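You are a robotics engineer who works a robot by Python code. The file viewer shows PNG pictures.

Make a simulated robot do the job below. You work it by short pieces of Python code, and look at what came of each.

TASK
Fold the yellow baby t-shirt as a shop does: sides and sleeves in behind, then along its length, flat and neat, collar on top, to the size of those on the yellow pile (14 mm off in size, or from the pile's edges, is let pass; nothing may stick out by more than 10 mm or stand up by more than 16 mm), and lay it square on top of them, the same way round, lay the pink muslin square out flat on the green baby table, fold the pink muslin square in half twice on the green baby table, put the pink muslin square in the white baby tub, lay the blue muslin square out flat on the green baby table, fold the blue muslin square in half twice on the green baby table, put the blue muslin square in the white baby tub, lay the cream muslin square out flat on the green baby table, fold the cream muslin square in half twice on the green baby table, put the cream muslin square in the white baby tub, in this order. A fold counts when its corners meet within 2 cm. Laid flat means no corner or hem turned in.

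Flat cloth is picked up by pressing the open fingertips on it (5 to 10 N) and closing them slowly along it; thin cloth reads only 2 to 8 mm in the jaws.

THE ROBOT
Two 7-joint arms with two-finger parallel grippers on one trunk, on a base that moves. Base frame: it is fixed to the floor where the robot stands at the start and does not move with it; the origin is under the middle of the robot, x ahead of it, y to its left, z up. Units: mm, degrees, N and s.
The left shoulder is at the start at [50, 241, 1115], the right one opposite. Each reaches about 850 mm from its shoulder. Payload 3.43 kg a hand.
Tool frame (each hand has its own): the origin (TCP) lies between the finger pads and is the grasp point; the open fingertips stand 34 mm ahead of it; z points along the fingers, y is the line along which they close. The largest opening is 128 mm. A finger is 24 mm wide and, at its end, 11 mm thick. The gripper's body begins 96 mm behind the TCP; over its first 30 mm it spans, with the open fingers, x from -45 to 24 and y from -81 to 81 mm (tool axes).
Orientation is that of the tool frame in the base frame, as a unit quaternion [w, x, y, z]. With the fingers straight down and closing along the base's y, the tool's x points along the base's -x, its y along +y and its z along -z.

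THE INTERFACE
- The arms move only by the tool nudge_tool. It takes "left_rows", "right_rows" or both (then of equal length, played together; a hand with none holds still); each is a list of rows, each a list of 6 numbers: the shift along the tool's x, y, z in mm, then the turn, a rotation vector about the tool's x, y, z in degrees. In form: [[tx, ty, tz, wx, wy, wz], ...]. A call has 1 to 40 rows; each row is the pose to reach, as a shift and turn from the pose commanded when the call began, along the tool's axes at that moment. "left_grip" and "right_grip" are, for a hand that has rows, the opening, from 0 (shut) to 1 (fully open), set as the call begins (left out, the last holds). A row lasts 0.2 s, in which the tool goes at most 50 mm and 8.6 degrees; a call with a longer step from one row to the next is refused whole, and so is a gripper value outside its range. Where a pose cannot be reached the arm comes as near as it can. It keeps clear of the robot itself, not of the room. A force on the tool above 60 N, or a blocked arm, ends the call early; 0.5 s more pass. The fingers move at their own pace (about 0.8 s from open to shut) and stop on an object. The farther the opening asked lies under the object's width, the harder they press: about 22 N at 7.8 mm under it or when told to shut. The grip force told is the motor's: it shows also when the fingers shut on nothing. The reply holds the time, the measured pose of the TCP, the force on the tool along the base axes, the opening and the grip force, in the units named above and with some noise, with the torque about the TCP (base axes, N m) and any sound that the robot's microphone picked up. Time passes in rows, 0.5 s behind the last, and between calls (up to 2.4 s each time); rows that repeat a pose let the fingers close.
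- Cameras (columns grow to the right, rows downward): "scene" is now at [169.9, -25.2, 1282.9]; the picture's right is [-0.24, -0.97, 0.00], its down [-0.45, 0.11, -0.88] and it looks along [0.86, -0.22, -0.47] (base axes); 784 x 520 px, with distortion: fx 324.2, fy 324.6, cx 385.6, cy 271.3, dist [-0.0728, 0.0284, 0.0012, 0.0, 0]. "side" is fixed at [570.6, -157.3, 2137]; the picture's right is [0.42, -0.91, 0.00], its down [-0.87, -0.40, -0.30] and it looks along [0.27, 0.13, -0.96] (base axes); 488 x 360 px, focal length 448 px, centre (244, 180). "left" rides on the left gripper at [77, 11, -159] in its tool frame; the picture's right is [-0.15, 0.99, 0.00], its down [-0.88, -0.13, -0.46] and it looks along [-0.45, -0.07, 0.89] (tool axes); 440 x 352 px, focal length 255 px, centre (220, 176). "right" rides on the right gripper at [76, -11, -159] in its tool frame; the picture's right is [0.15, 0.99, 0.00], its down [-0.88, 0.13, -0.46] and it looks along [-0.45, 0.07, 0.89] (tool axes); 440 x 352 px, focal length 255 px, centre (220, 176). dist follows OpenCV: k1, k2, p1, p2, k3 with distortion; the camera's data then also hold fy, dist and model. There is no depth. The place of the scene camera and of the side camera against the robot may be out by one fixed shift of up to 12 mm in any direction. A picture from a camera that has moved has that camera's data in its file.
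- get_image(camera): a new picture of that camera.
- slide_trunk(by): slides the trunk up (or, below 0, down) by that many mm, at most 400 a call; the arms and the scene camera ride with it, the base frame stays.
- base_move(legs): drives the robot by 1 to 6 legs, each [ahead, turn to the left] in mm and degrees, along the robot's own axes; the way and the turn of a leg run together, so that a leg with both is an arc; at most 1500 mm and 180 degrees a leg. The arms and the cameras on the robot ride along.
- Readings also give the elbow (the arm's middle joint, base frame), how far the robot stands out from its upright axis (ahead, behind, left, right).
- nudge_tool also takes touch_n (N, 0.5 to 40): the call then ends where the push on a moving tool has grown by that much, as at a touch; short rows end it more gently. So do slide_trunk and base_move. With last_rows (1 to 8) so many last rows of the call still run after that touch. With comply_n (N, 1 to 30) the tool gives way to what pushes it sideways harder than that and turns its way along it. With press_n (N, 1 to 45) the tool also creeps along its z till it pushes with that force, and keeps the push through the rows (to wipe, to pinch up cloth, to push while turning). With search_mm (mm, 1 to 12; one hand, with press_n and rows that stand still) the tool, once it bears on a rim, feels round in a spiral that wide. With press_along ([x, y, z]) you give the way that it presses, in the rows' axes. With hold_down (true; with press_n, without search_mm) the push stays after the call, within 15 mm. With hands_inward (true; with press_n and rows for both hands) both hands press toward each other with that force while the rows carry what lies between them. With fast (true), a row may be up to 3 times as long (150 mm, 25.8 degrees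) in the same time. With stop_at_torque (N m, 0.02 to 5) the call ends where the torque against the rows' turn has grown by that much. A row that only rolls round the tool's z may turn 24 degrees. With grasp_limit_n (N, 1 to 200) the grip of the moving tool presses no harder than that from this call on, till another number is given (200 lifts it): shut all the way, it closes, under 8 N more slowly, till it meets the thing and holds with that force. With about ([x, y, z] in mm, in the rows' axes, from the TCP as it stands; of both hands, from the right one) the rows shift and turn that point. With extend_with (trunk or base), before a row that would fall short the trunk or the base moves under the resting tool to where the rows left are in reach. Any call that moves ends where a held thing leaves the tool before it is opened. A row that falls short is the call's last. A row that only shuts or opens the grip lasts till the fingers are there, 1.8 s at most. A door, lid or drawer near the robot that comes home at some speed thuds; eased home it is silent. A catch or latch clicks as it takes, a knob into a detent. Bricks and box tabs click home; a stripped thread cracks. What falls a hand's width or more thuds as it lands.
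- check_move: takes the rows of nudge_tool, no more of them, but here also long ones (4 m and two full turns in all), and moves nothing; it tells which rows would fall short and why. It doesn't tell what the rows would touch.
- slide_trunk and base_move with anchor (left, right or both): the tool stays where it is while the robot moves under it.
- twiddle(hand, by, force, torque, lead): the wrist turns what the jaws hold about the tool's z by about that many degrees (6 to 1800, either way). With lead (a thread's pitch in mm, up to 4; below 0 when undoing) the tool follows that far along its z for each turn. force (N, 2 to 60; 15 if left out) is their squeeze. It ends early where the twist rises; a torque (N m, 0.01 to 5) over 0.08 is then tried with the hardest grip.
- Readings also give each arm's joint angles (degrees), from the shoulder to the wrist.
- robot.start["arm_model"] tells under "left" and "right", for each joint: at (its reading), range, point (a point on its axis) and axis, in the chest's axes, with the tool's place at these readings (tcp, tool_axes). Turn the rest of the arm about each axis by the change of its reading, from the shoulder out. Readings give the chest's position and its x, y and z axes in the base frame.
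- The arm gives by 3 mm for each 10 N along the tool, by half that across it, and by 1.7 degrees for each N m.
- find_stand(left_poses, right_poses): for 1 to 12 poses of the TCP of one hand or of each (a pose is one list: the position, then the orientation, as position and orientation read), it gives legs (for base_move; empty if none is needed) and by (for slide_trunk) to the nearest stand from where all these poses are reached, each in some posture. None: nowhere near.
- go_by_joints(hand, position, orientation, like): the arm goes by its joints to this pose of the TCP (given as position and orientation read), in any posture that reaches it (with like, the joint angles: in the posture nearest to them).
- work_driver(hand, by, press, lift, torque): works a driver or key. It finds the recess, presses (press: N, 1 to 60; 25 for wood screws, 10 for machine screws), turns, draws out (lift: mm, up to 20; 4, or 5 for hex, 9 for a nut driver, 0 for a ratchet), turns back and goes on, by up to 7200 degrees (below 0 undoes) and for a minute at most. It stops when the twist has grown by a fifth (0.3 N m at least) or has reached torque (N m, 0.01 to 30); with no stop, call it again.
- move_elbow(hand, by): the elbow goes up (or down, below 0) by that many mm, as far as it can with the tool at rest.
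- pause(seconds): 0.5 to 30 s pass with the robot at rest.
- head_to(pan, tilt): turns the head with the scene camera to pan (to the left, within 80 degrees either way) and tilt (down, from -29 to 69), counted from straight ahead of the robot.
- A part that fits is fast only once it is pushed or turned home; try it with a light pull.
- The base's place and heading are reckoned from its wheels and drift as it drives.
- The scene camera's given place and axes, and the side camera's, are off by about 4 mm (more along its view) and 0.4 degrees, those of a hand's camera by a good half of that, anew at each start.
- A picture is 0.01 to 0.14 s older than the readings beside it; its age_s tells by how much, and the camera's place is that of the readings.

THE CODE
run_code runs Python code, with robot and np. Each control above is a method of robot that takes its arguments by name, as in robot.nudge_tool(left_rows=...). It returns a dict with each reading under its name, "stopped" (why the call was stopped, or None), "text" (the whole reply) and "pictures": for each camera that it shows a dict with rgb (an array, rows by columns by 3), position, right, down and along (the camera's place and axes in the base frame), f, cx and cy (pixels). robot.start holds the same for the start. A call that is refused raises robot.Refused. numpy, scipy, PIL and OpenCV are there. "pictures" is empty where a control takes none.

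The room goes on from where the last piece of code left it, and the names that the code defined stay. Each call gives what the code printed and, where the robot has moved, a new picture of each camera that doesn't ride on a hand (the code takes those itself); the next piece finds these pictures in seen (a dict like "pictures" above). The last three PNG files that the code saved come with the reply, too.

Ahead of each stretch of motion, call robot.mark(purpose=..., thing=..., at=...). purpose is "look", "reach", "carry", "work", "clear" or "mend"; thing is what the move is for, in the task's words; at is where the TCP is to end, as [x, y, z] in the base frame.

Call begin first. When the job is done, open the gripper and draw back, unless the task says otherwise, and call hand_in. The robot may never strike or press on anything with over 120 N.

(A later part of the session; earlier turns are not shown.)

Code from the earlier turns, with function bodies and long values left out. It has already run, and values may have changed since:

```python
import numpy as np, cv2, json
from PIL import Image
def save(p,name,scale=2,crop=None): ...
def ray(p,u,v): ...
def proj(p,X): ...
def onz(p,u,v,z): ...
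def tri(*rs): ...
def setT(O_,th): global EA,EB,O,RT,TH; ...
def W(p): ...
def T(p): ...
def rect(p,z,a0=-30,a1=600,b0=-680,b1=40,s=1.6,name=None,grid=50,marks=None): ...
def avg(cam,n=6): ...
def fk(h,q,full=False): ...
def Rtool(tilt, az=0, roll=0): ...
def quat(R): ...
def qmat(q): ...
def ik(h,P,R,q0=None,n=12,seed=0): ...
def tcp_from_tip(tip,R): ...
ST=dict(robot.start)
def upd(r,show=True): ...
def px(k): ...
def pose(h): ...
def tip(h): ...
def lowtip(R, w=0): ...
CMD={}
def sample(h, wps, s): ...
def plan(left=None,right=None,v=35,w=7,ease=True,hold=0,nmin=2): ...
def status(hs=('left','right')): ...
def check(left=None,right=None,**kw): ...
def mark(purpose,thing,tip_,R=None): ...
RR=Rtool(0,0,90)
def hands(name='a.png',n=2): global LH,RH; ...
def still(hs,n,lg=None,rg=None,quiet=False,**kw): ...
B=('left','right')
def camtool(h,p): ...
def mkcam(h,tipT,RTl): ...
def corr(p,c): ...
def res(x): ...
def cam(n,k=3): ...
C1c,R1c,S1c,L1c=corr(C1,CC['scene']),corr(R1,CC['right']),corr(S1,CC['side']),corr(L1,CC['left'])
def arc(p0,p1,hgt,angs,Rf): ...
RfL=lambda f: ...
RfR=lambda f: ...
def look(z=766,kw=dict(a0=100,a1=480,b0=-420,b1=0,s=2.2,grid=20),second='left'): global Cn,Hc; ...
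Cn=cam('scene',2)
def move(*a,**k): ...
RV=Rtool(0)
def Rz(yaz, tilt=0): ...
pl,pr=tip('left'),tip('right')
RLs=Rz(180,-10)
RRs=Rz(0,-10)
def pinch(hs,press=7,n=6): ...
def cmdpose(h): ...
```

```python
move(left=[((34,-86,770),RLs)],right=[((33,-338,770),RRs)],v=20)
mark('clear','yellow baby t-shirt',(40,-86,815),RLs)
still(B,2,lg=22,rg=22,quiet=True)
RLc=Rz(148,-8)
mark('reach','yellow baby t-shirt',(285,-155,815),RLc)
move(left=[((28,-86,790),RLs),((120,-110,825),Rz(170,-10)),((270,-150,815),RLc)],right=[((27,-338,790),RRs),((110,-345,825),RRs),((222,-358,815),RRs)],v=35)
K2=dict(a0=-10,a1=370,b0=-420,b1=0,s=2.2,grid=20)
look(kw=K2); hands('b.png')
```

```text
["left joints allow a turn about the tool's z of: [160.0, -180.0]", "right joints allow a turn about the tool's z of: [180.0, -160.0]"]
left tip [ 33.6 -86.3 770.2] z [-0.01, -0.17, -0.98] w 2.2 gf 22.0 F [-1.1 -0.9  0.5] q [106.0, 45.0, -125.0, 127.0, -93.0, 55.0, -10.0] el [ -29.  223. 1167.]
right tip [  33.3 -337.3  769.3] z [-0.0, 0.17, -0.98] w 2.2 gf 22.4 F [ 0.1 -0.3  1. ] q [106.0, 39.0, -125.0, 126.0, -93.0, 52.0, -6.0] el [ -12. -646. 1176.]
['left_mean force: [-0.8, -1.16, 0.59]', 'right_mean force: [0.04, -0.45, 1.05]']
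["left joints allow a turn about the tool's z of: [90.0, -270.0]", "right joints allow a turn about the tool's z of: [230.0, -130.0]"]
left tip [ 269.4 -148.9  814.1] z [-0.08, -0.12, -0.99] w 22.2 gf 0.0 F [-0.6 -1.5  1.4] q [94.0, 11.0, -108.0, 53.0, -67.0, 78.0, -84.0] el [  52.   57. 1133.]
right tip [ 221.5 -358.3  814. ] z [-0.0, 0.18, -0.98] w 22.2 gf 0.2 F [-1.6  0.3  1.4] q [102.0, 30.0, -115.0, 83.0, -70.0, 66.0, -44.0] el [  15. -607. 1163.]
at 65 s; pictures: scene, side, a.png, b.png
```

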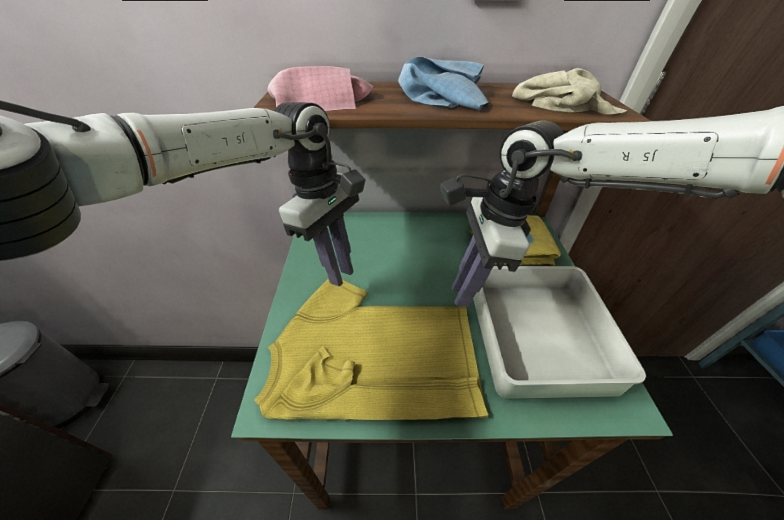

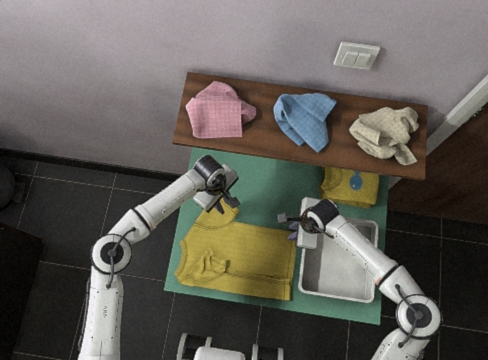

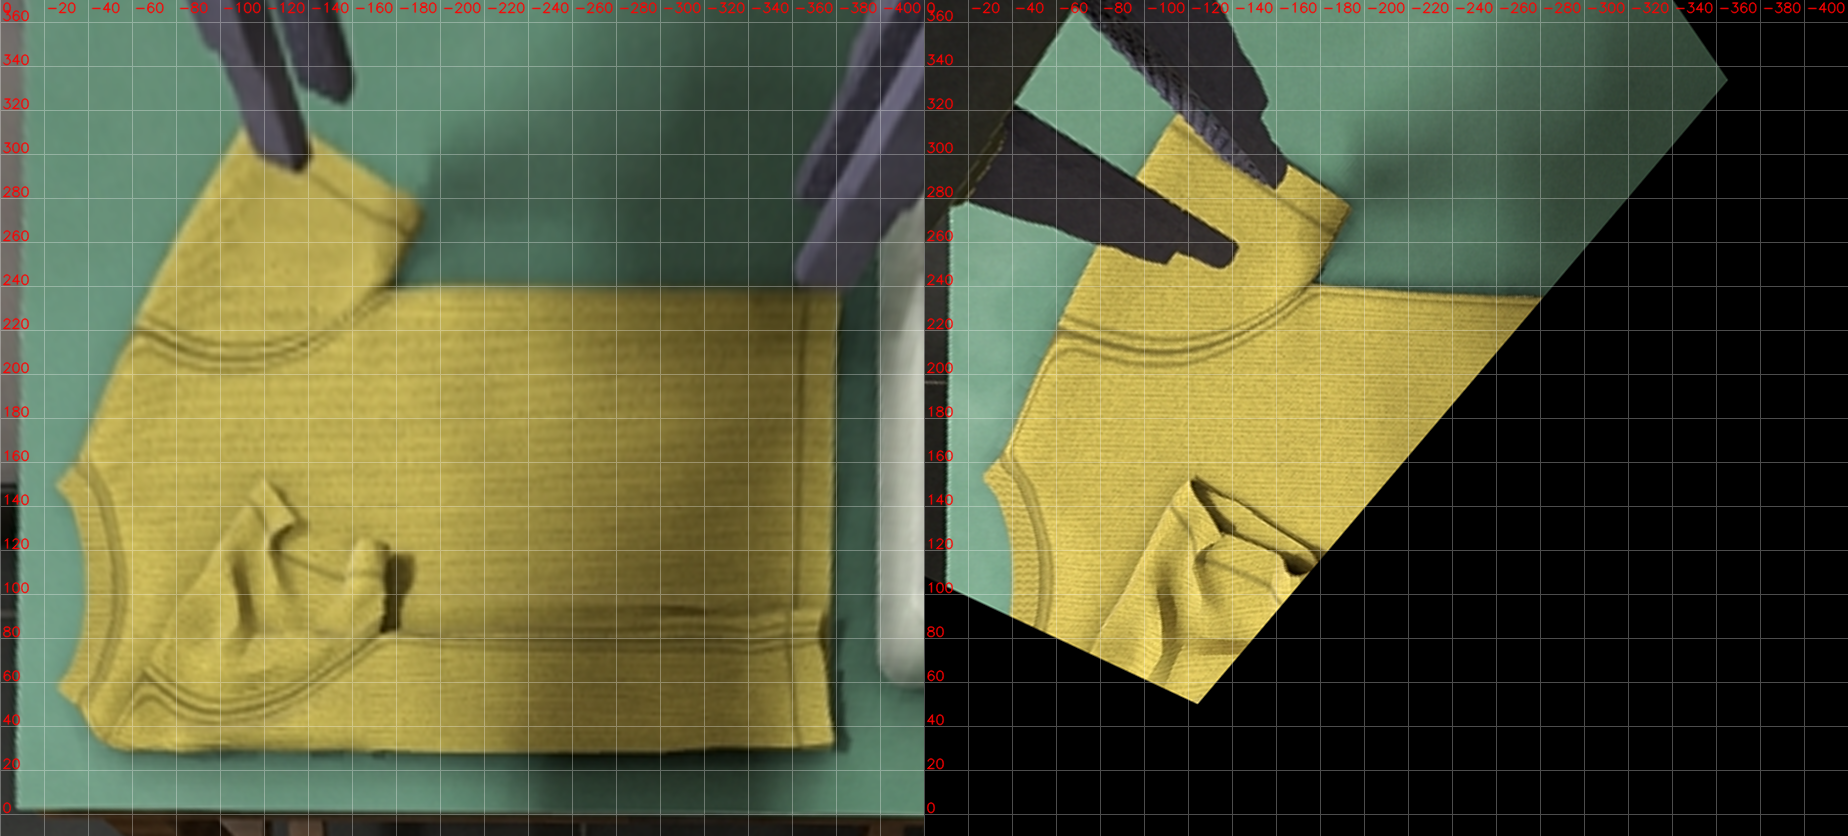

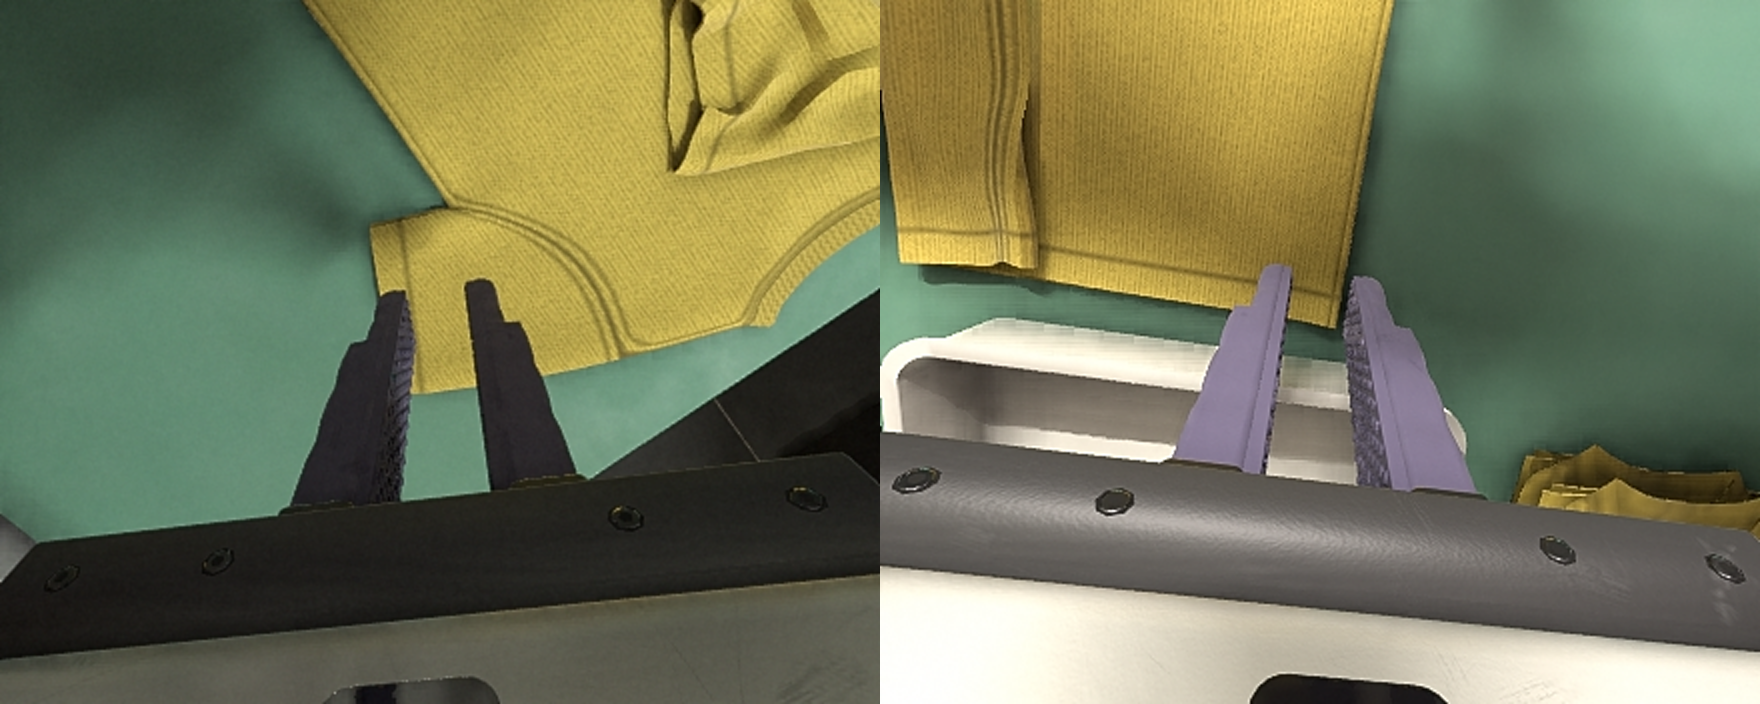

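```python
Sn=cam('side',4)
rect(Sn,1075,a0=150,a1=420,b0=-480,b1=20,s=3,grid=20,name='a.png')
Rc=cam('right',2)
Image.fromarray(np.hstack([rect(Hc,765,a0=200,a1=350,b0=-220,b1=-60,s=4.5,grid=10),rect(Rc,765,a0=130,a1=280,b0=-420,b1=-260,s=4.5,grid=10)])).save('b.png')
for nm,uc,us in (('shelf FL',(243,121),(131,372)),('shelf FR',(653,122),(1140,518)),('rimFL',(478,266),(680,650)),('rimNL',(503,383),(640,955))):
    X,e=tri(ray(C1c,*uc),ray(S1c,140+us[0]/4,50+us[1]/4)); print(nm,T(X),e)
```

```text
shelf FL [ 355.6   -9.8 1068.7] [0.5 0.5]
shelf FR [ 351.2 -645.9 1073.5] [2.8 2.8]
rimFL [ 287.4 -403.1  825.2] [0.2 0.2]
rimNL [  64.3 -399.7  802.9] [1. 1.]
at 65 s; pictures: a.png, b.png
```

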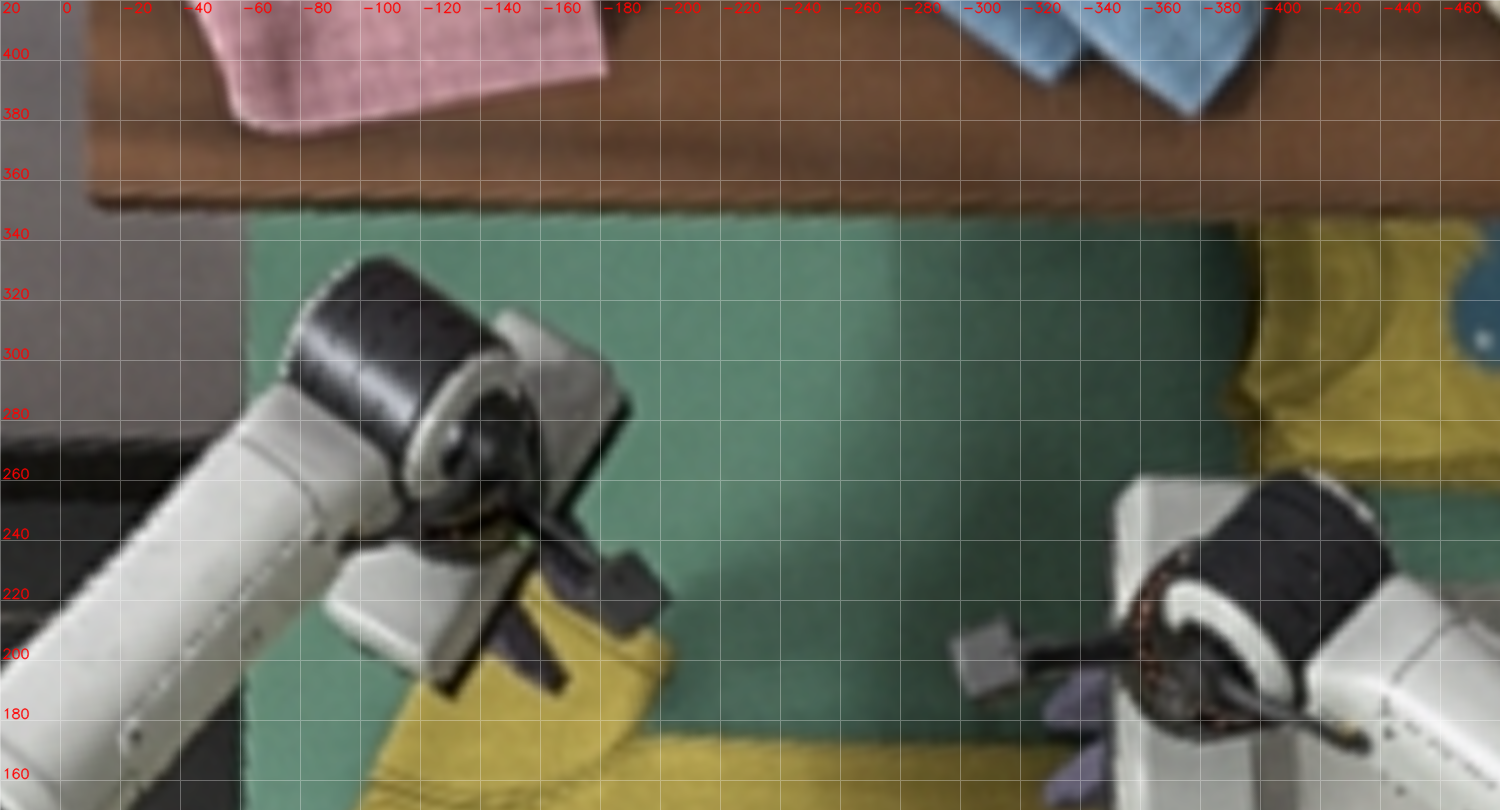

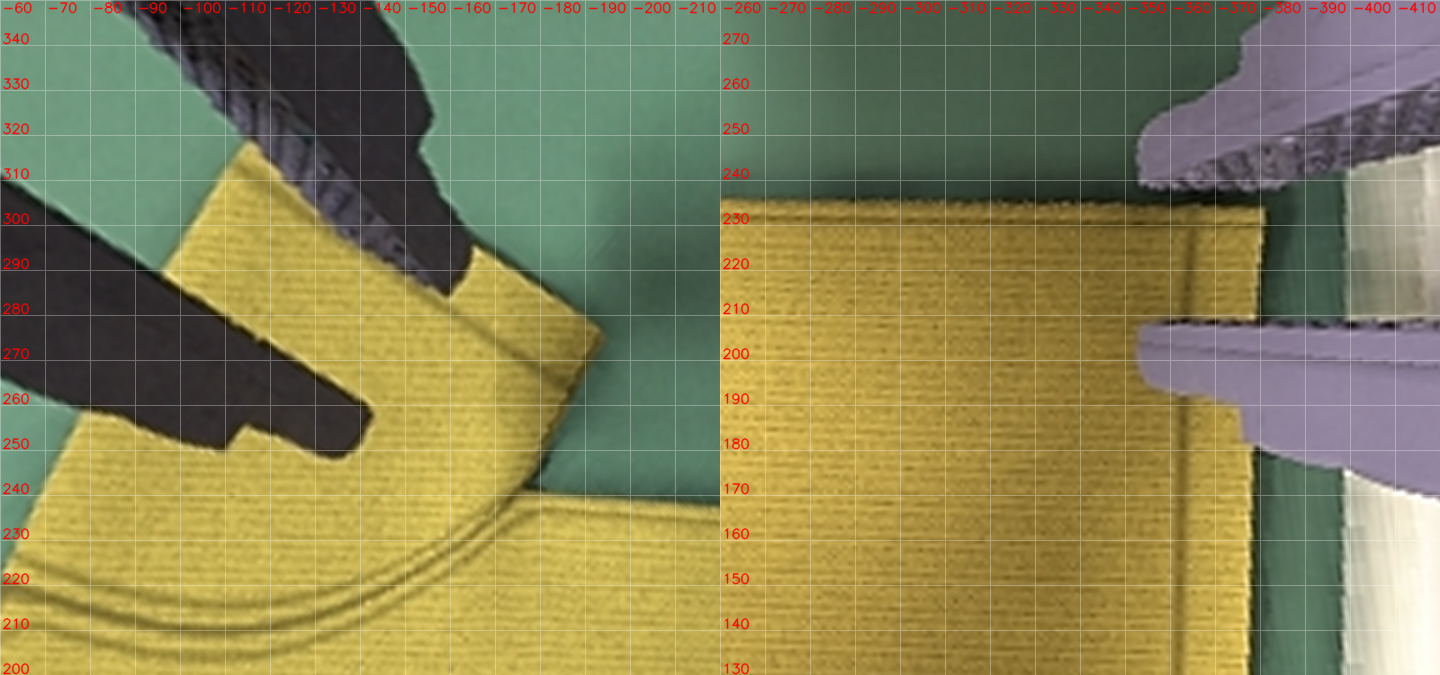

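```python
RLc=Rz(150,3); RRc=Rz(0,-7)
mark('reach','yellow baby t-shirt',(290.5,-151,763),RLc)
move(left=[((283,-151,795),RLc),((290.5,-151,766),RLc)],right=[((225,-361,790),RRc),((225,-362,766),RRc)],lg=28,rg=28,v=15)
pinch(B)
look(kw=K2); hands('b.png')
```

```text
["left joints allow a turn about the tool's z of: [90.0, -250.0]", "right joints allow a turn about the tool's z of: [230.0, -130.0]"]
left tip [ 291.1 -150.9  765.5] z [0.03, 0.05, -1.0] w 28.2 gf 0.1 F [ 0.6 -1.1  1.5] q [91.0, 3.0, -114.0, 47.0, -75.0, 74.0, -77.0] el [  55.   14. 1115.]
right tip [ 225.1 -362.1  765.9] z [-0.0, 0.12, -0.99] w 28.2 gf 0.0 F [-0.6  0.2  1.2] q [98.0, 27.0, -118.0, 80.0, -72.0, 62.0, -44.0] el [  26. -590. 1145.]
['left_mean force: [0.16, -1.24, 1.76]', 'right_mean force: [-0.59, -0.25, 3.31]']
['left_mean force: [-2.85, -0.69, 6.68]', 'right_mean force: [-0.6, -0.21, 7.08]']
t 69.9
left tip [ 290.5 -150.9  762.6] z [0.03, 0.05, -1.0] w 2.4 gf 21.6 F [-3.6  0.   8.3] q [91.0, 3.0, -114.0, 47.0, -75.0, 74.0, -78.0] el [  55.   13. 1113.]
right tip [ 224.4 -361.3  763.5] z [-0.0, 0.12, -0.99] w 2.4 gf 22.1 F [-0.5  0.1  6.2] q [97.0, 27.0, -118.0, 79.0, -73.0, 62.0, -44.0] el [  26. -589. 1144.]
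closing took 2.3000000000000114
at 70 s; pictures: scene, side, a.png, b.png
```

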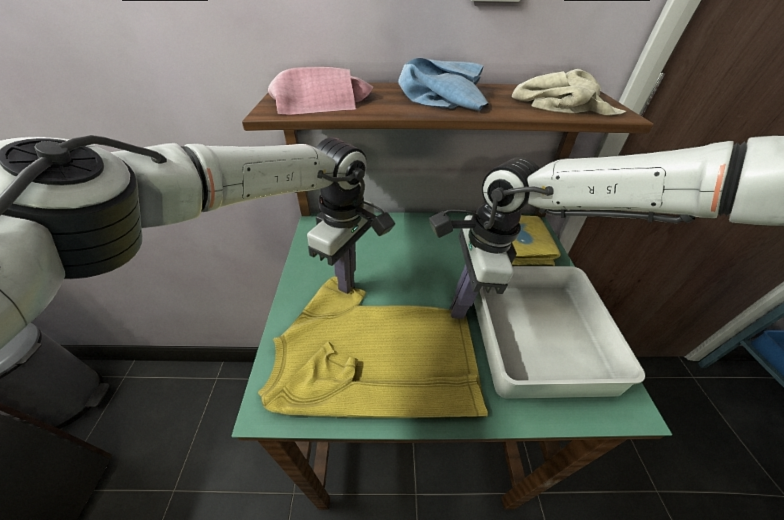

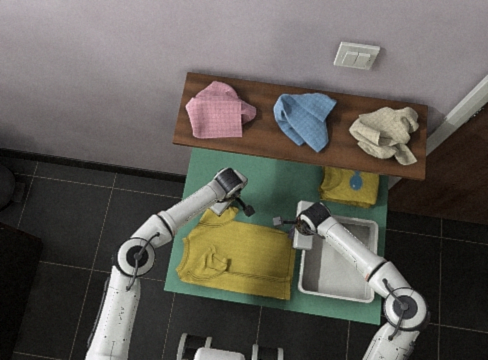

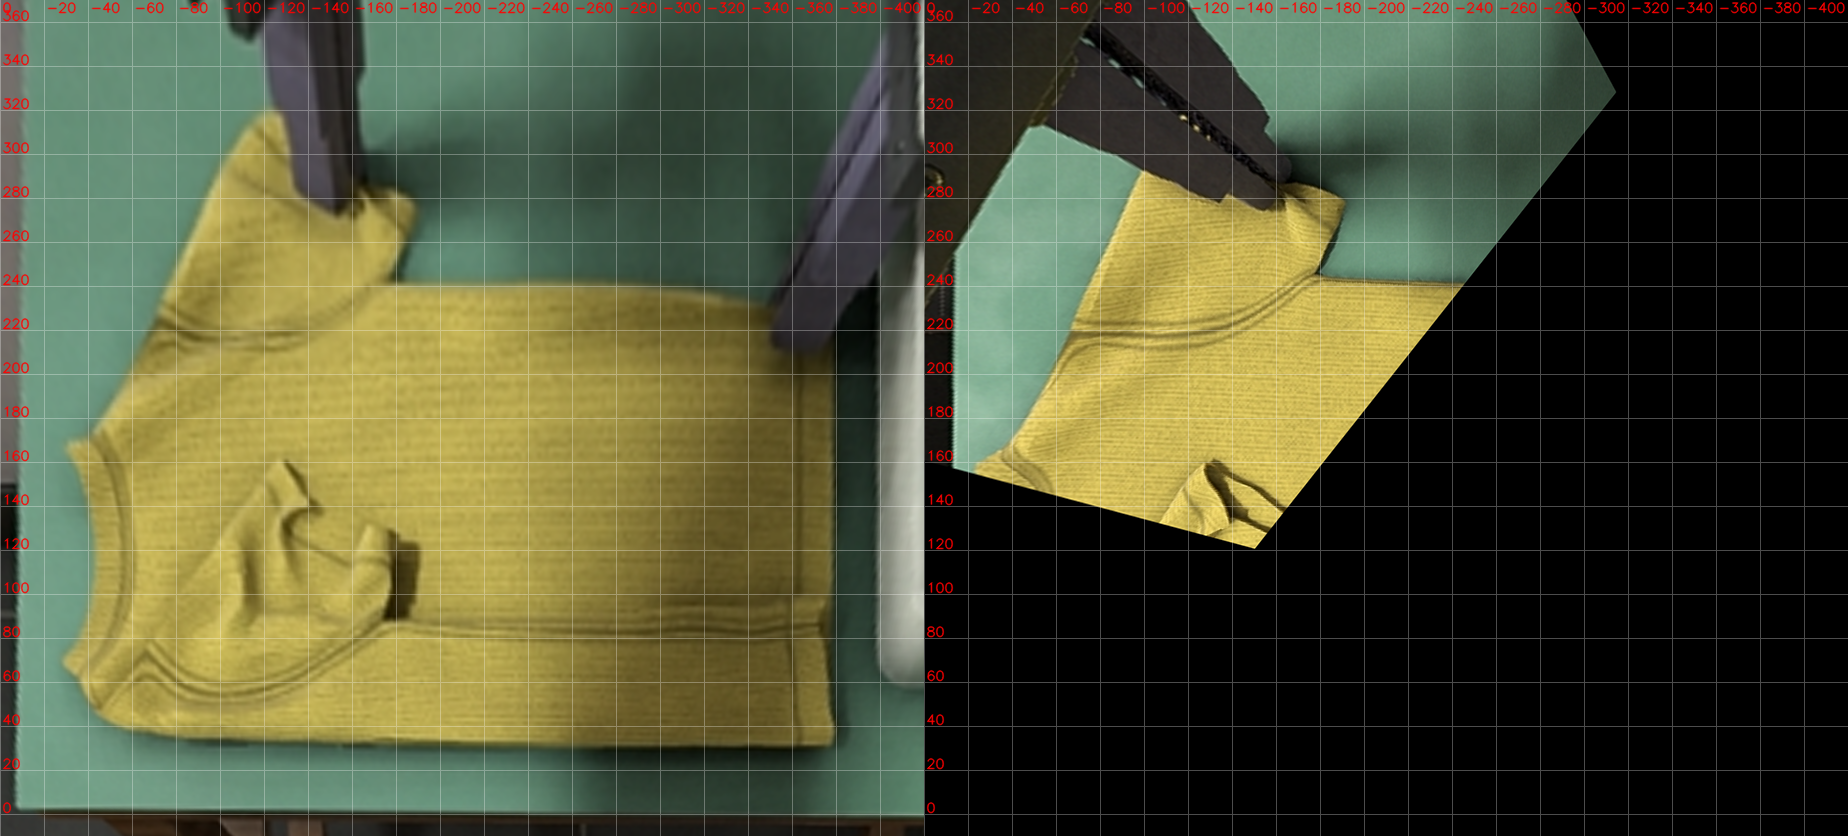

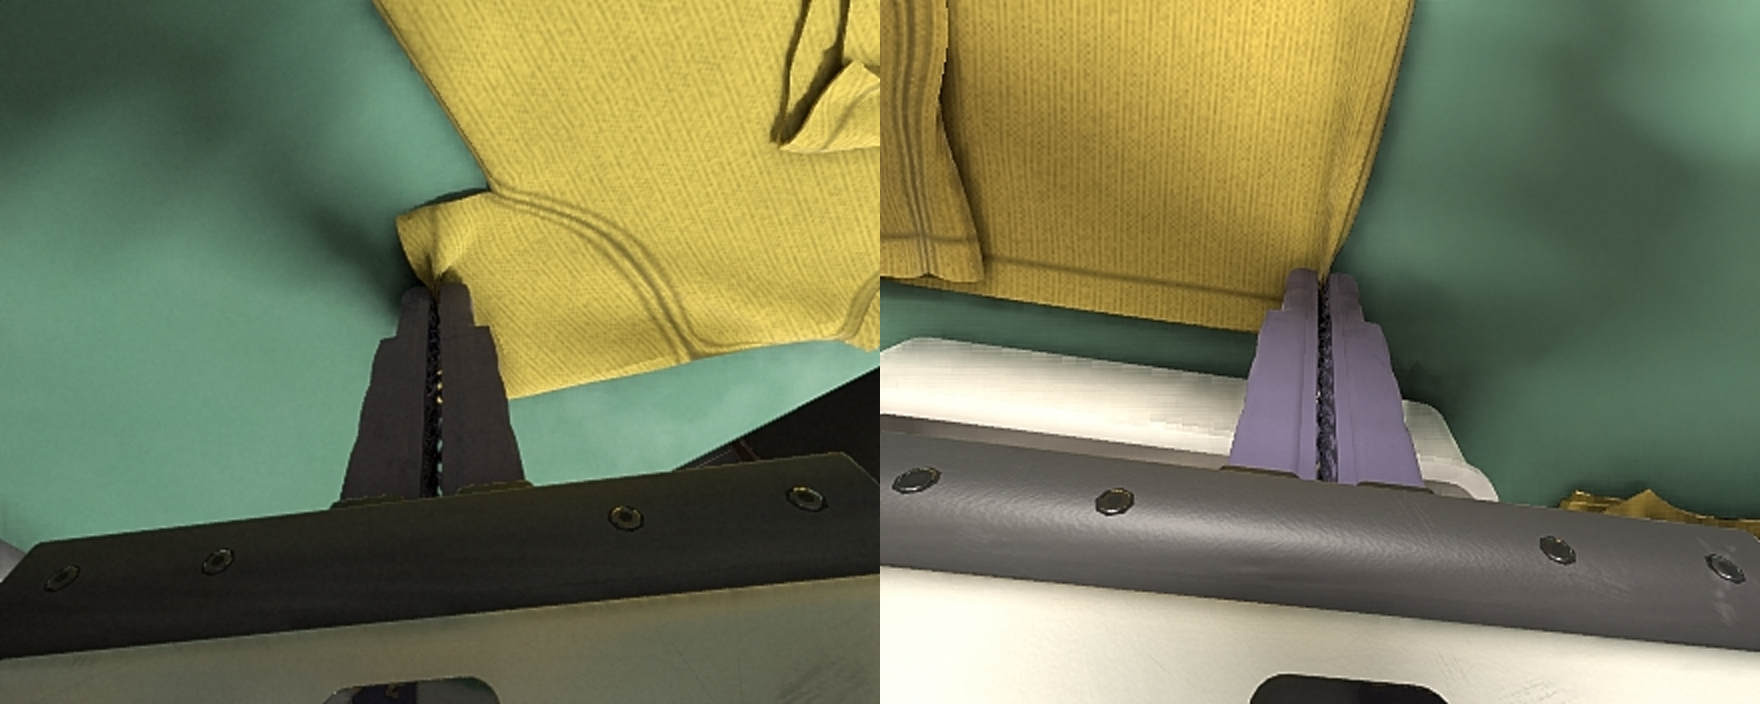

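```python
mark('work','yellow baby t-shirt',(108,-152,790),Rz(208,0))
move(left=[((280,-151,778),Rz(152,3)),((235,-151,818),Rz(163,4)),((190,-152,846),Rz(180,4)),((150,-152,826),Rz(196,2)),((112,-152,792),Rz(208,0))],
     right=[((221,-362,770),RRc),((203,-362,785),RRc),((185,-362,795),RRc),((168,-362,788),RRc),((154,-362,778),RRc)],v=22)
look(kw=K2); hands('b.png')
```

```text
["left joints allow a turn about the tool's z of: [180.0, -170.0]", "right joints allow a turn about the tool's z of: [210.0, -140.0]"]
left tip [ 112.  -152.   790.3] z [-0.0, -0.0, -1.0] w 2.2 gf 21.6 F [-0.7  0.5 -0.1] q [107.0, 20.0, -121.0, 104.0, -78.0, 62.0, 15.0] el [  32.  105. 1195.]
right tip [ 154.6 -361.9  777.5] z [-0.0, 0.12, -0.99] w 2.4 gf 22.1 F [ 0.5 -0.   1.2] q [103.0, 34.0, -120.0, 100.0, -78.0, 60.0, -31.0] el [   4. -626. 1166.]
at 73 s; pictures: scene, side, a.png, b.png
```

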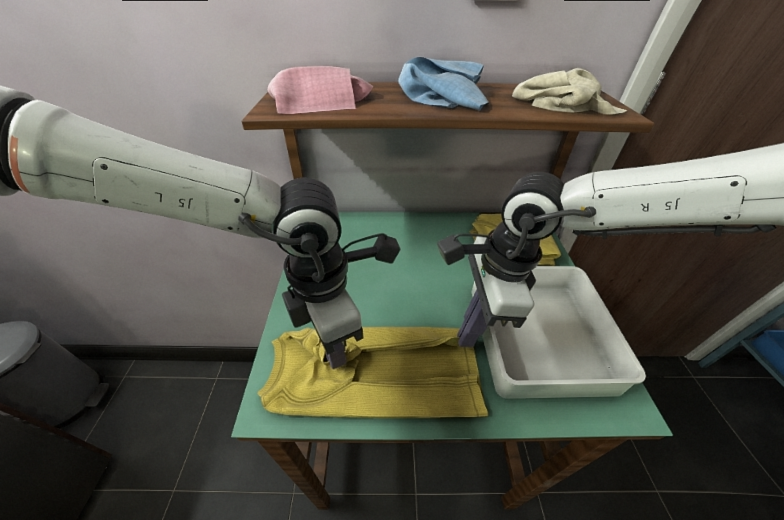

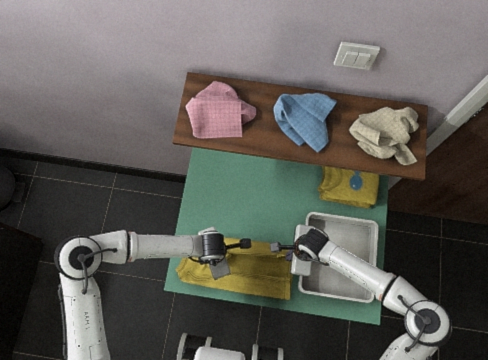

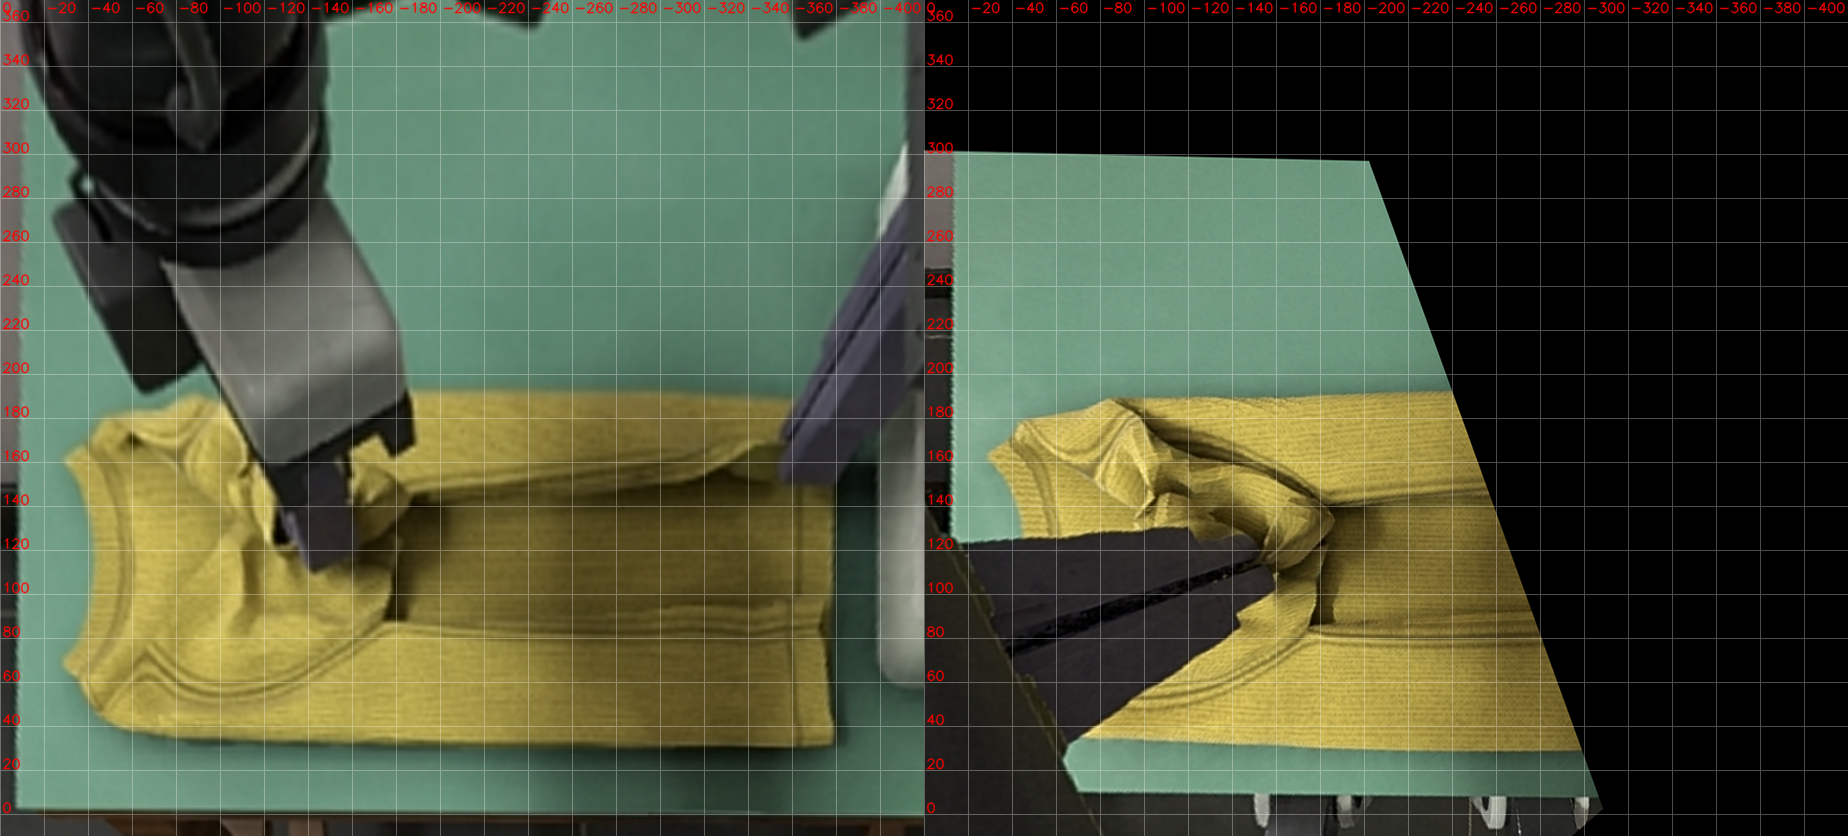

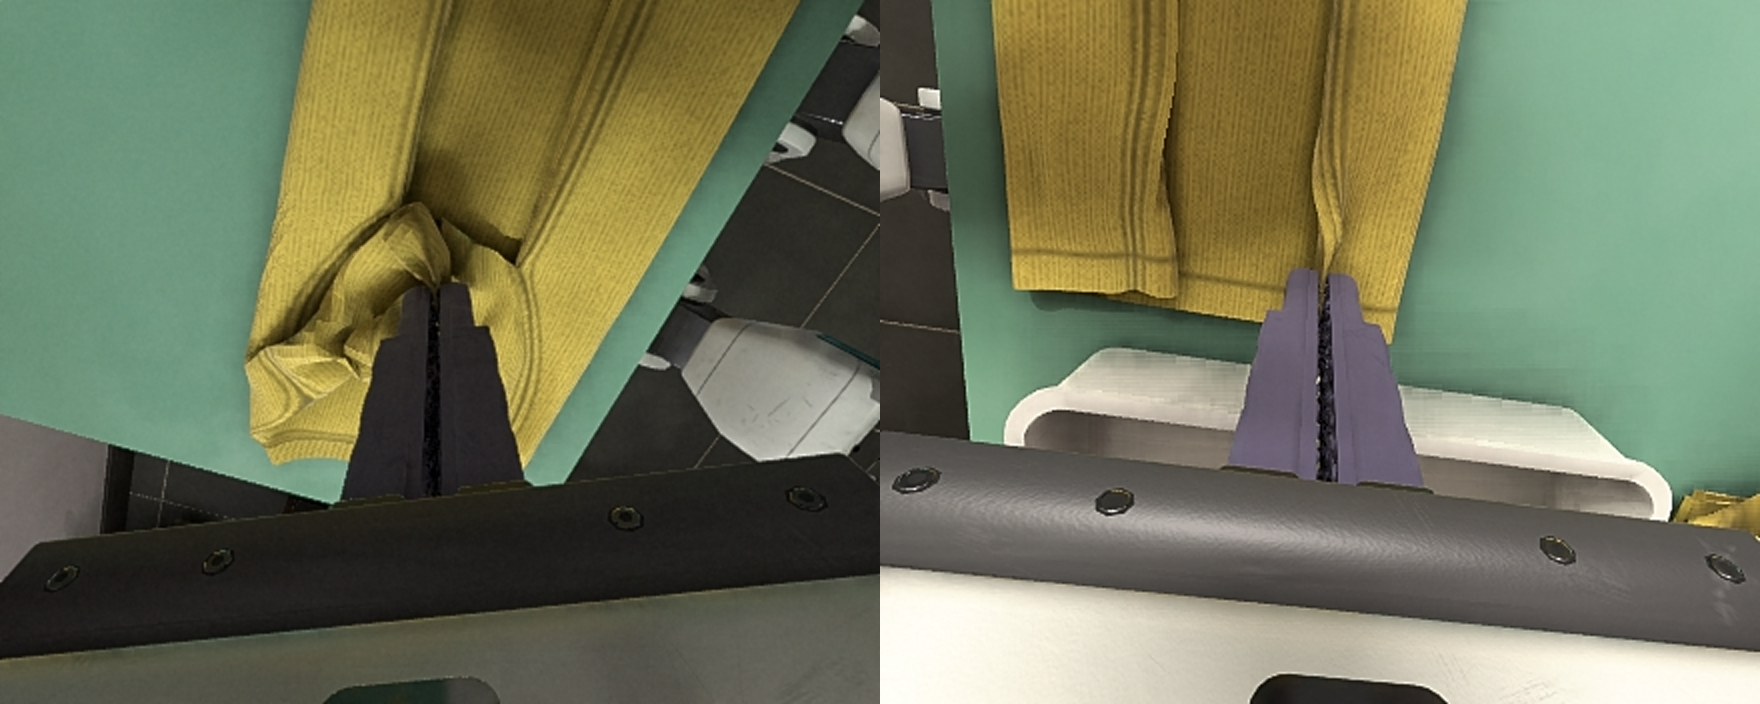

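```python
move(left=[((92,-150,788),Rz(210,0))],right=[((146,-362,774),RRc)],v=10)
look(kw=K2); save(Hc,'b.png',5,(100,70,300,250)); save(Cn,'c.png',10,(250,310,380,425))
```

```text
["left joints allow a turn about the tool's z of: [190.0, -160.0]", "right joints allow a turn about the tool's z of: [210.0, -140.0]"]
left tip [  92.9 -150.2  787.9] z [0.0, -0.0, -1.0] w 2.2 gf 22.0 F [-0.2 -1.5 -0.6] q [108.0, 20.0, -122.0, 108.0, -80.0, 61.0, 20.0] el [  30.  109. 1199.]
right tip [ 146.5 -361.5  773.5] z [-0.0, 0.12, -0.99] w 2.4 gf 21.7 F [0.  0.1 1. ] q [103.0, 35.0, -121.0, 102.0, -80.0, 59.0, -30.0] el [   3. -628. 1165.]
at 74 s; pictures: scene, side, a.png, b.png, c.png
```

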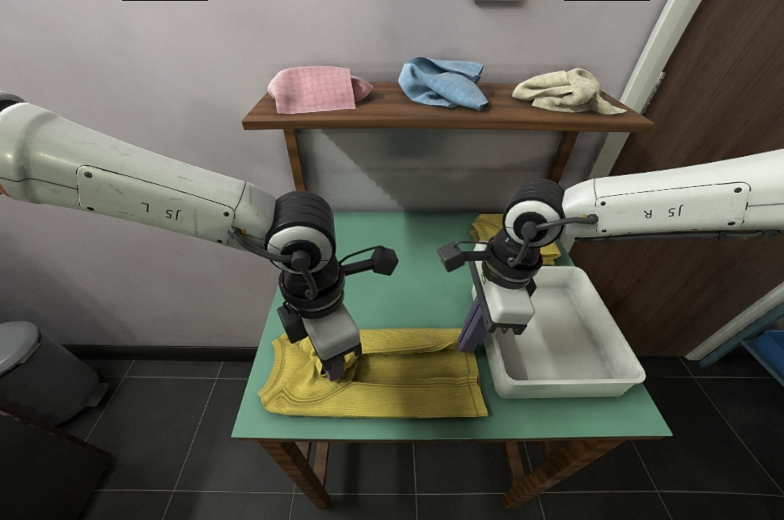

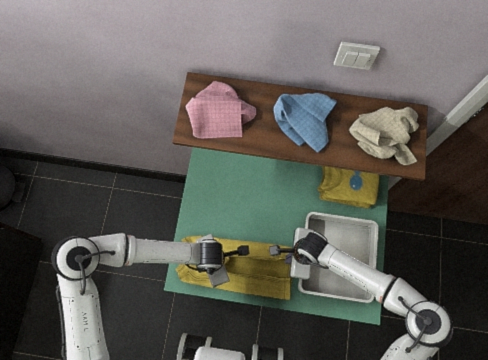

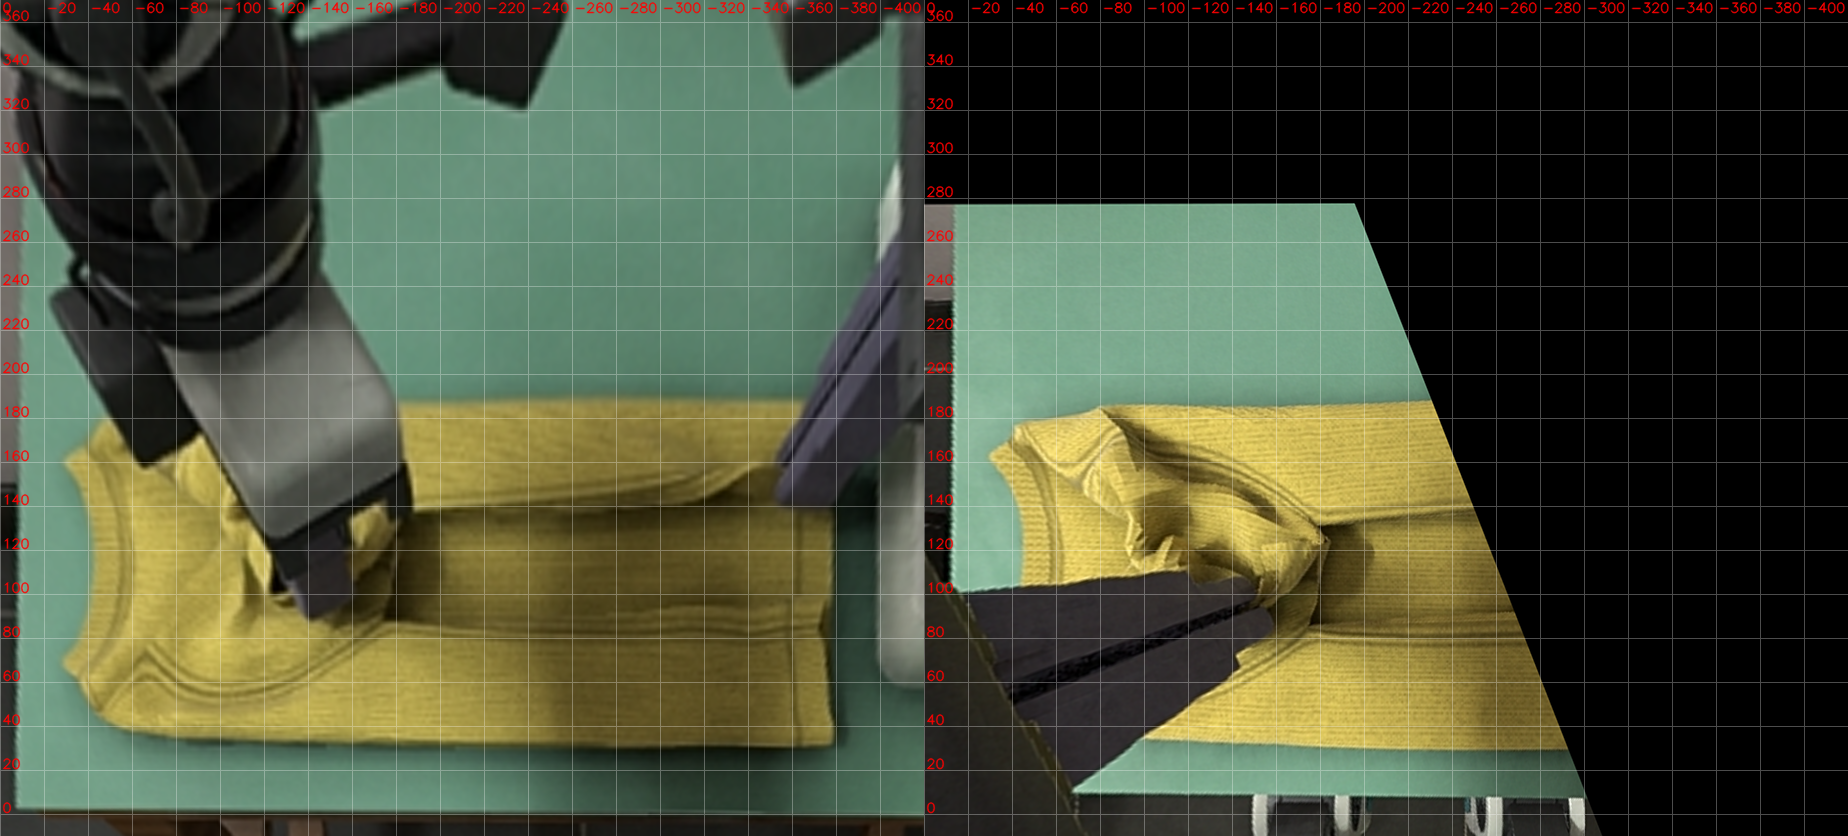

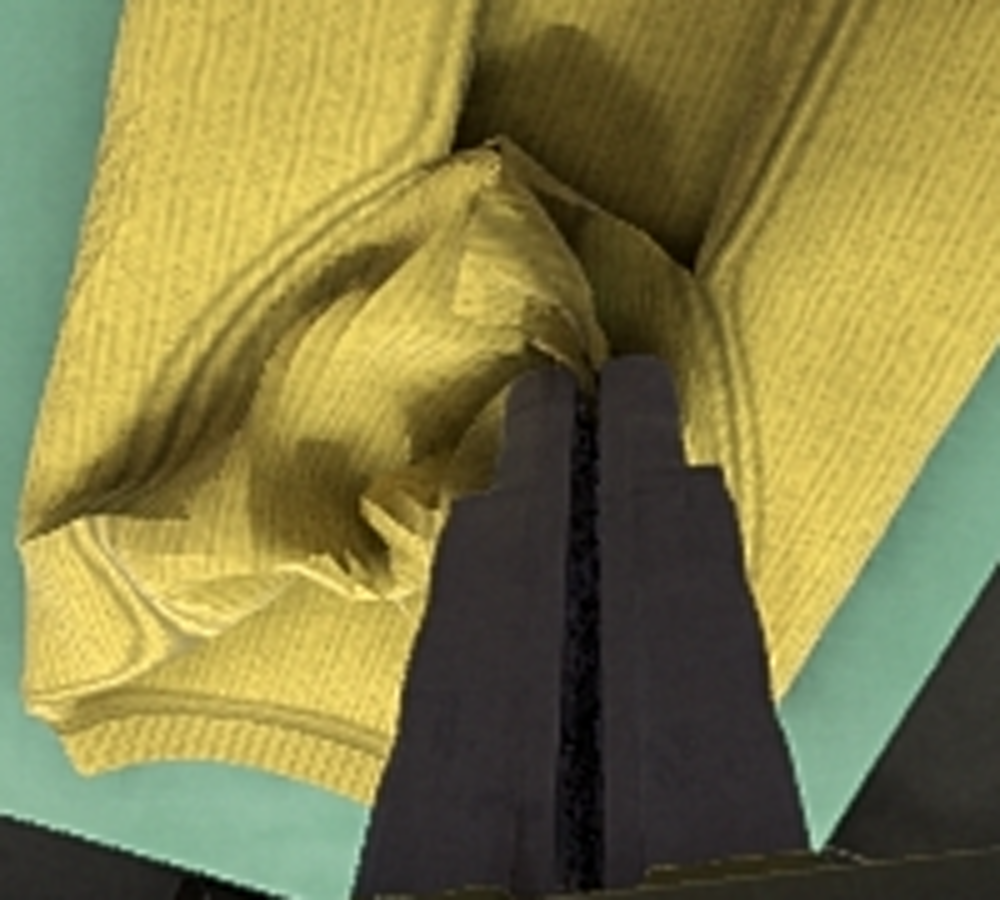

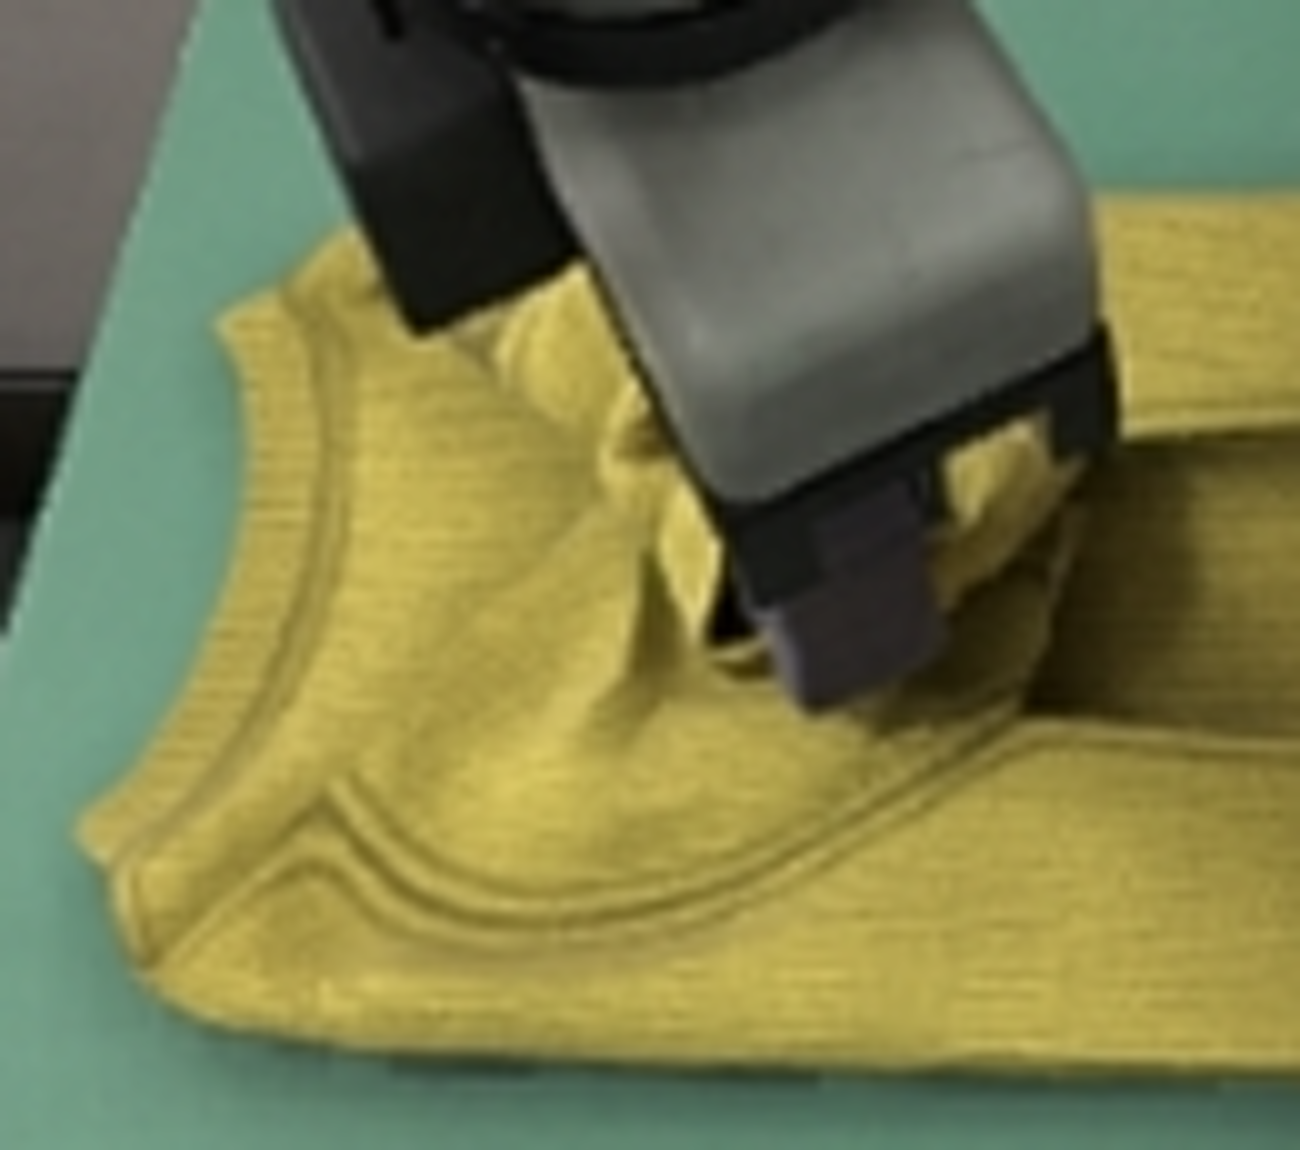

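```python
mark('clear','yellow baby t-shirt',(110,-70,830),Rz(260,0))
still(B,2,lg=18,rg=16,quiet=True)
move(left=[((80,-157,786),Rz(210,0)),((78,-155,815),Rz(215,0)),((105,-60,835),Rz(265,0))],right=[((131,-361,775),RRc),((126,-358,810),RRc),((110,-340,850),Rz(40,0))],v=25,w=8)
look(kw=K2); hands('b.png');  save(Cn,'c.png',10,(250,310,380,425))
```

```text
['left_mean force: [0.2, -1.49, -0.51]', 'right_mean force: [-0.19, 0.12, 0.76]']
["left joints allow a turn about the tool's z of: [230.0, -120.0]", "right joints allow a turn about the tool's z of: [240.0, -110.0]"]
left tip [105.9 -59.6 835.7] z [0.01, -0.0, -1.0] w 18.4 gf 0.0 F [-0.1 -1.1  1.8] q [119.0, 36.0, -127.0, 114.0, -75.0, 64.0, 62.0] el [ -20.  184. 1233.]
right tip [ 110.9 -340.4  849.7] z [0.0, 0.0, -1.0] w 16.4 gf 0.1 F [0.2 0.3 0.5] q [112.0, 30.0, -115.0, 109.0, -76.0, 71.0, -58.0] el [   3. -607. 1211.]
at 82 s; pictures: scene, side, a.png, b.png, c.png
```

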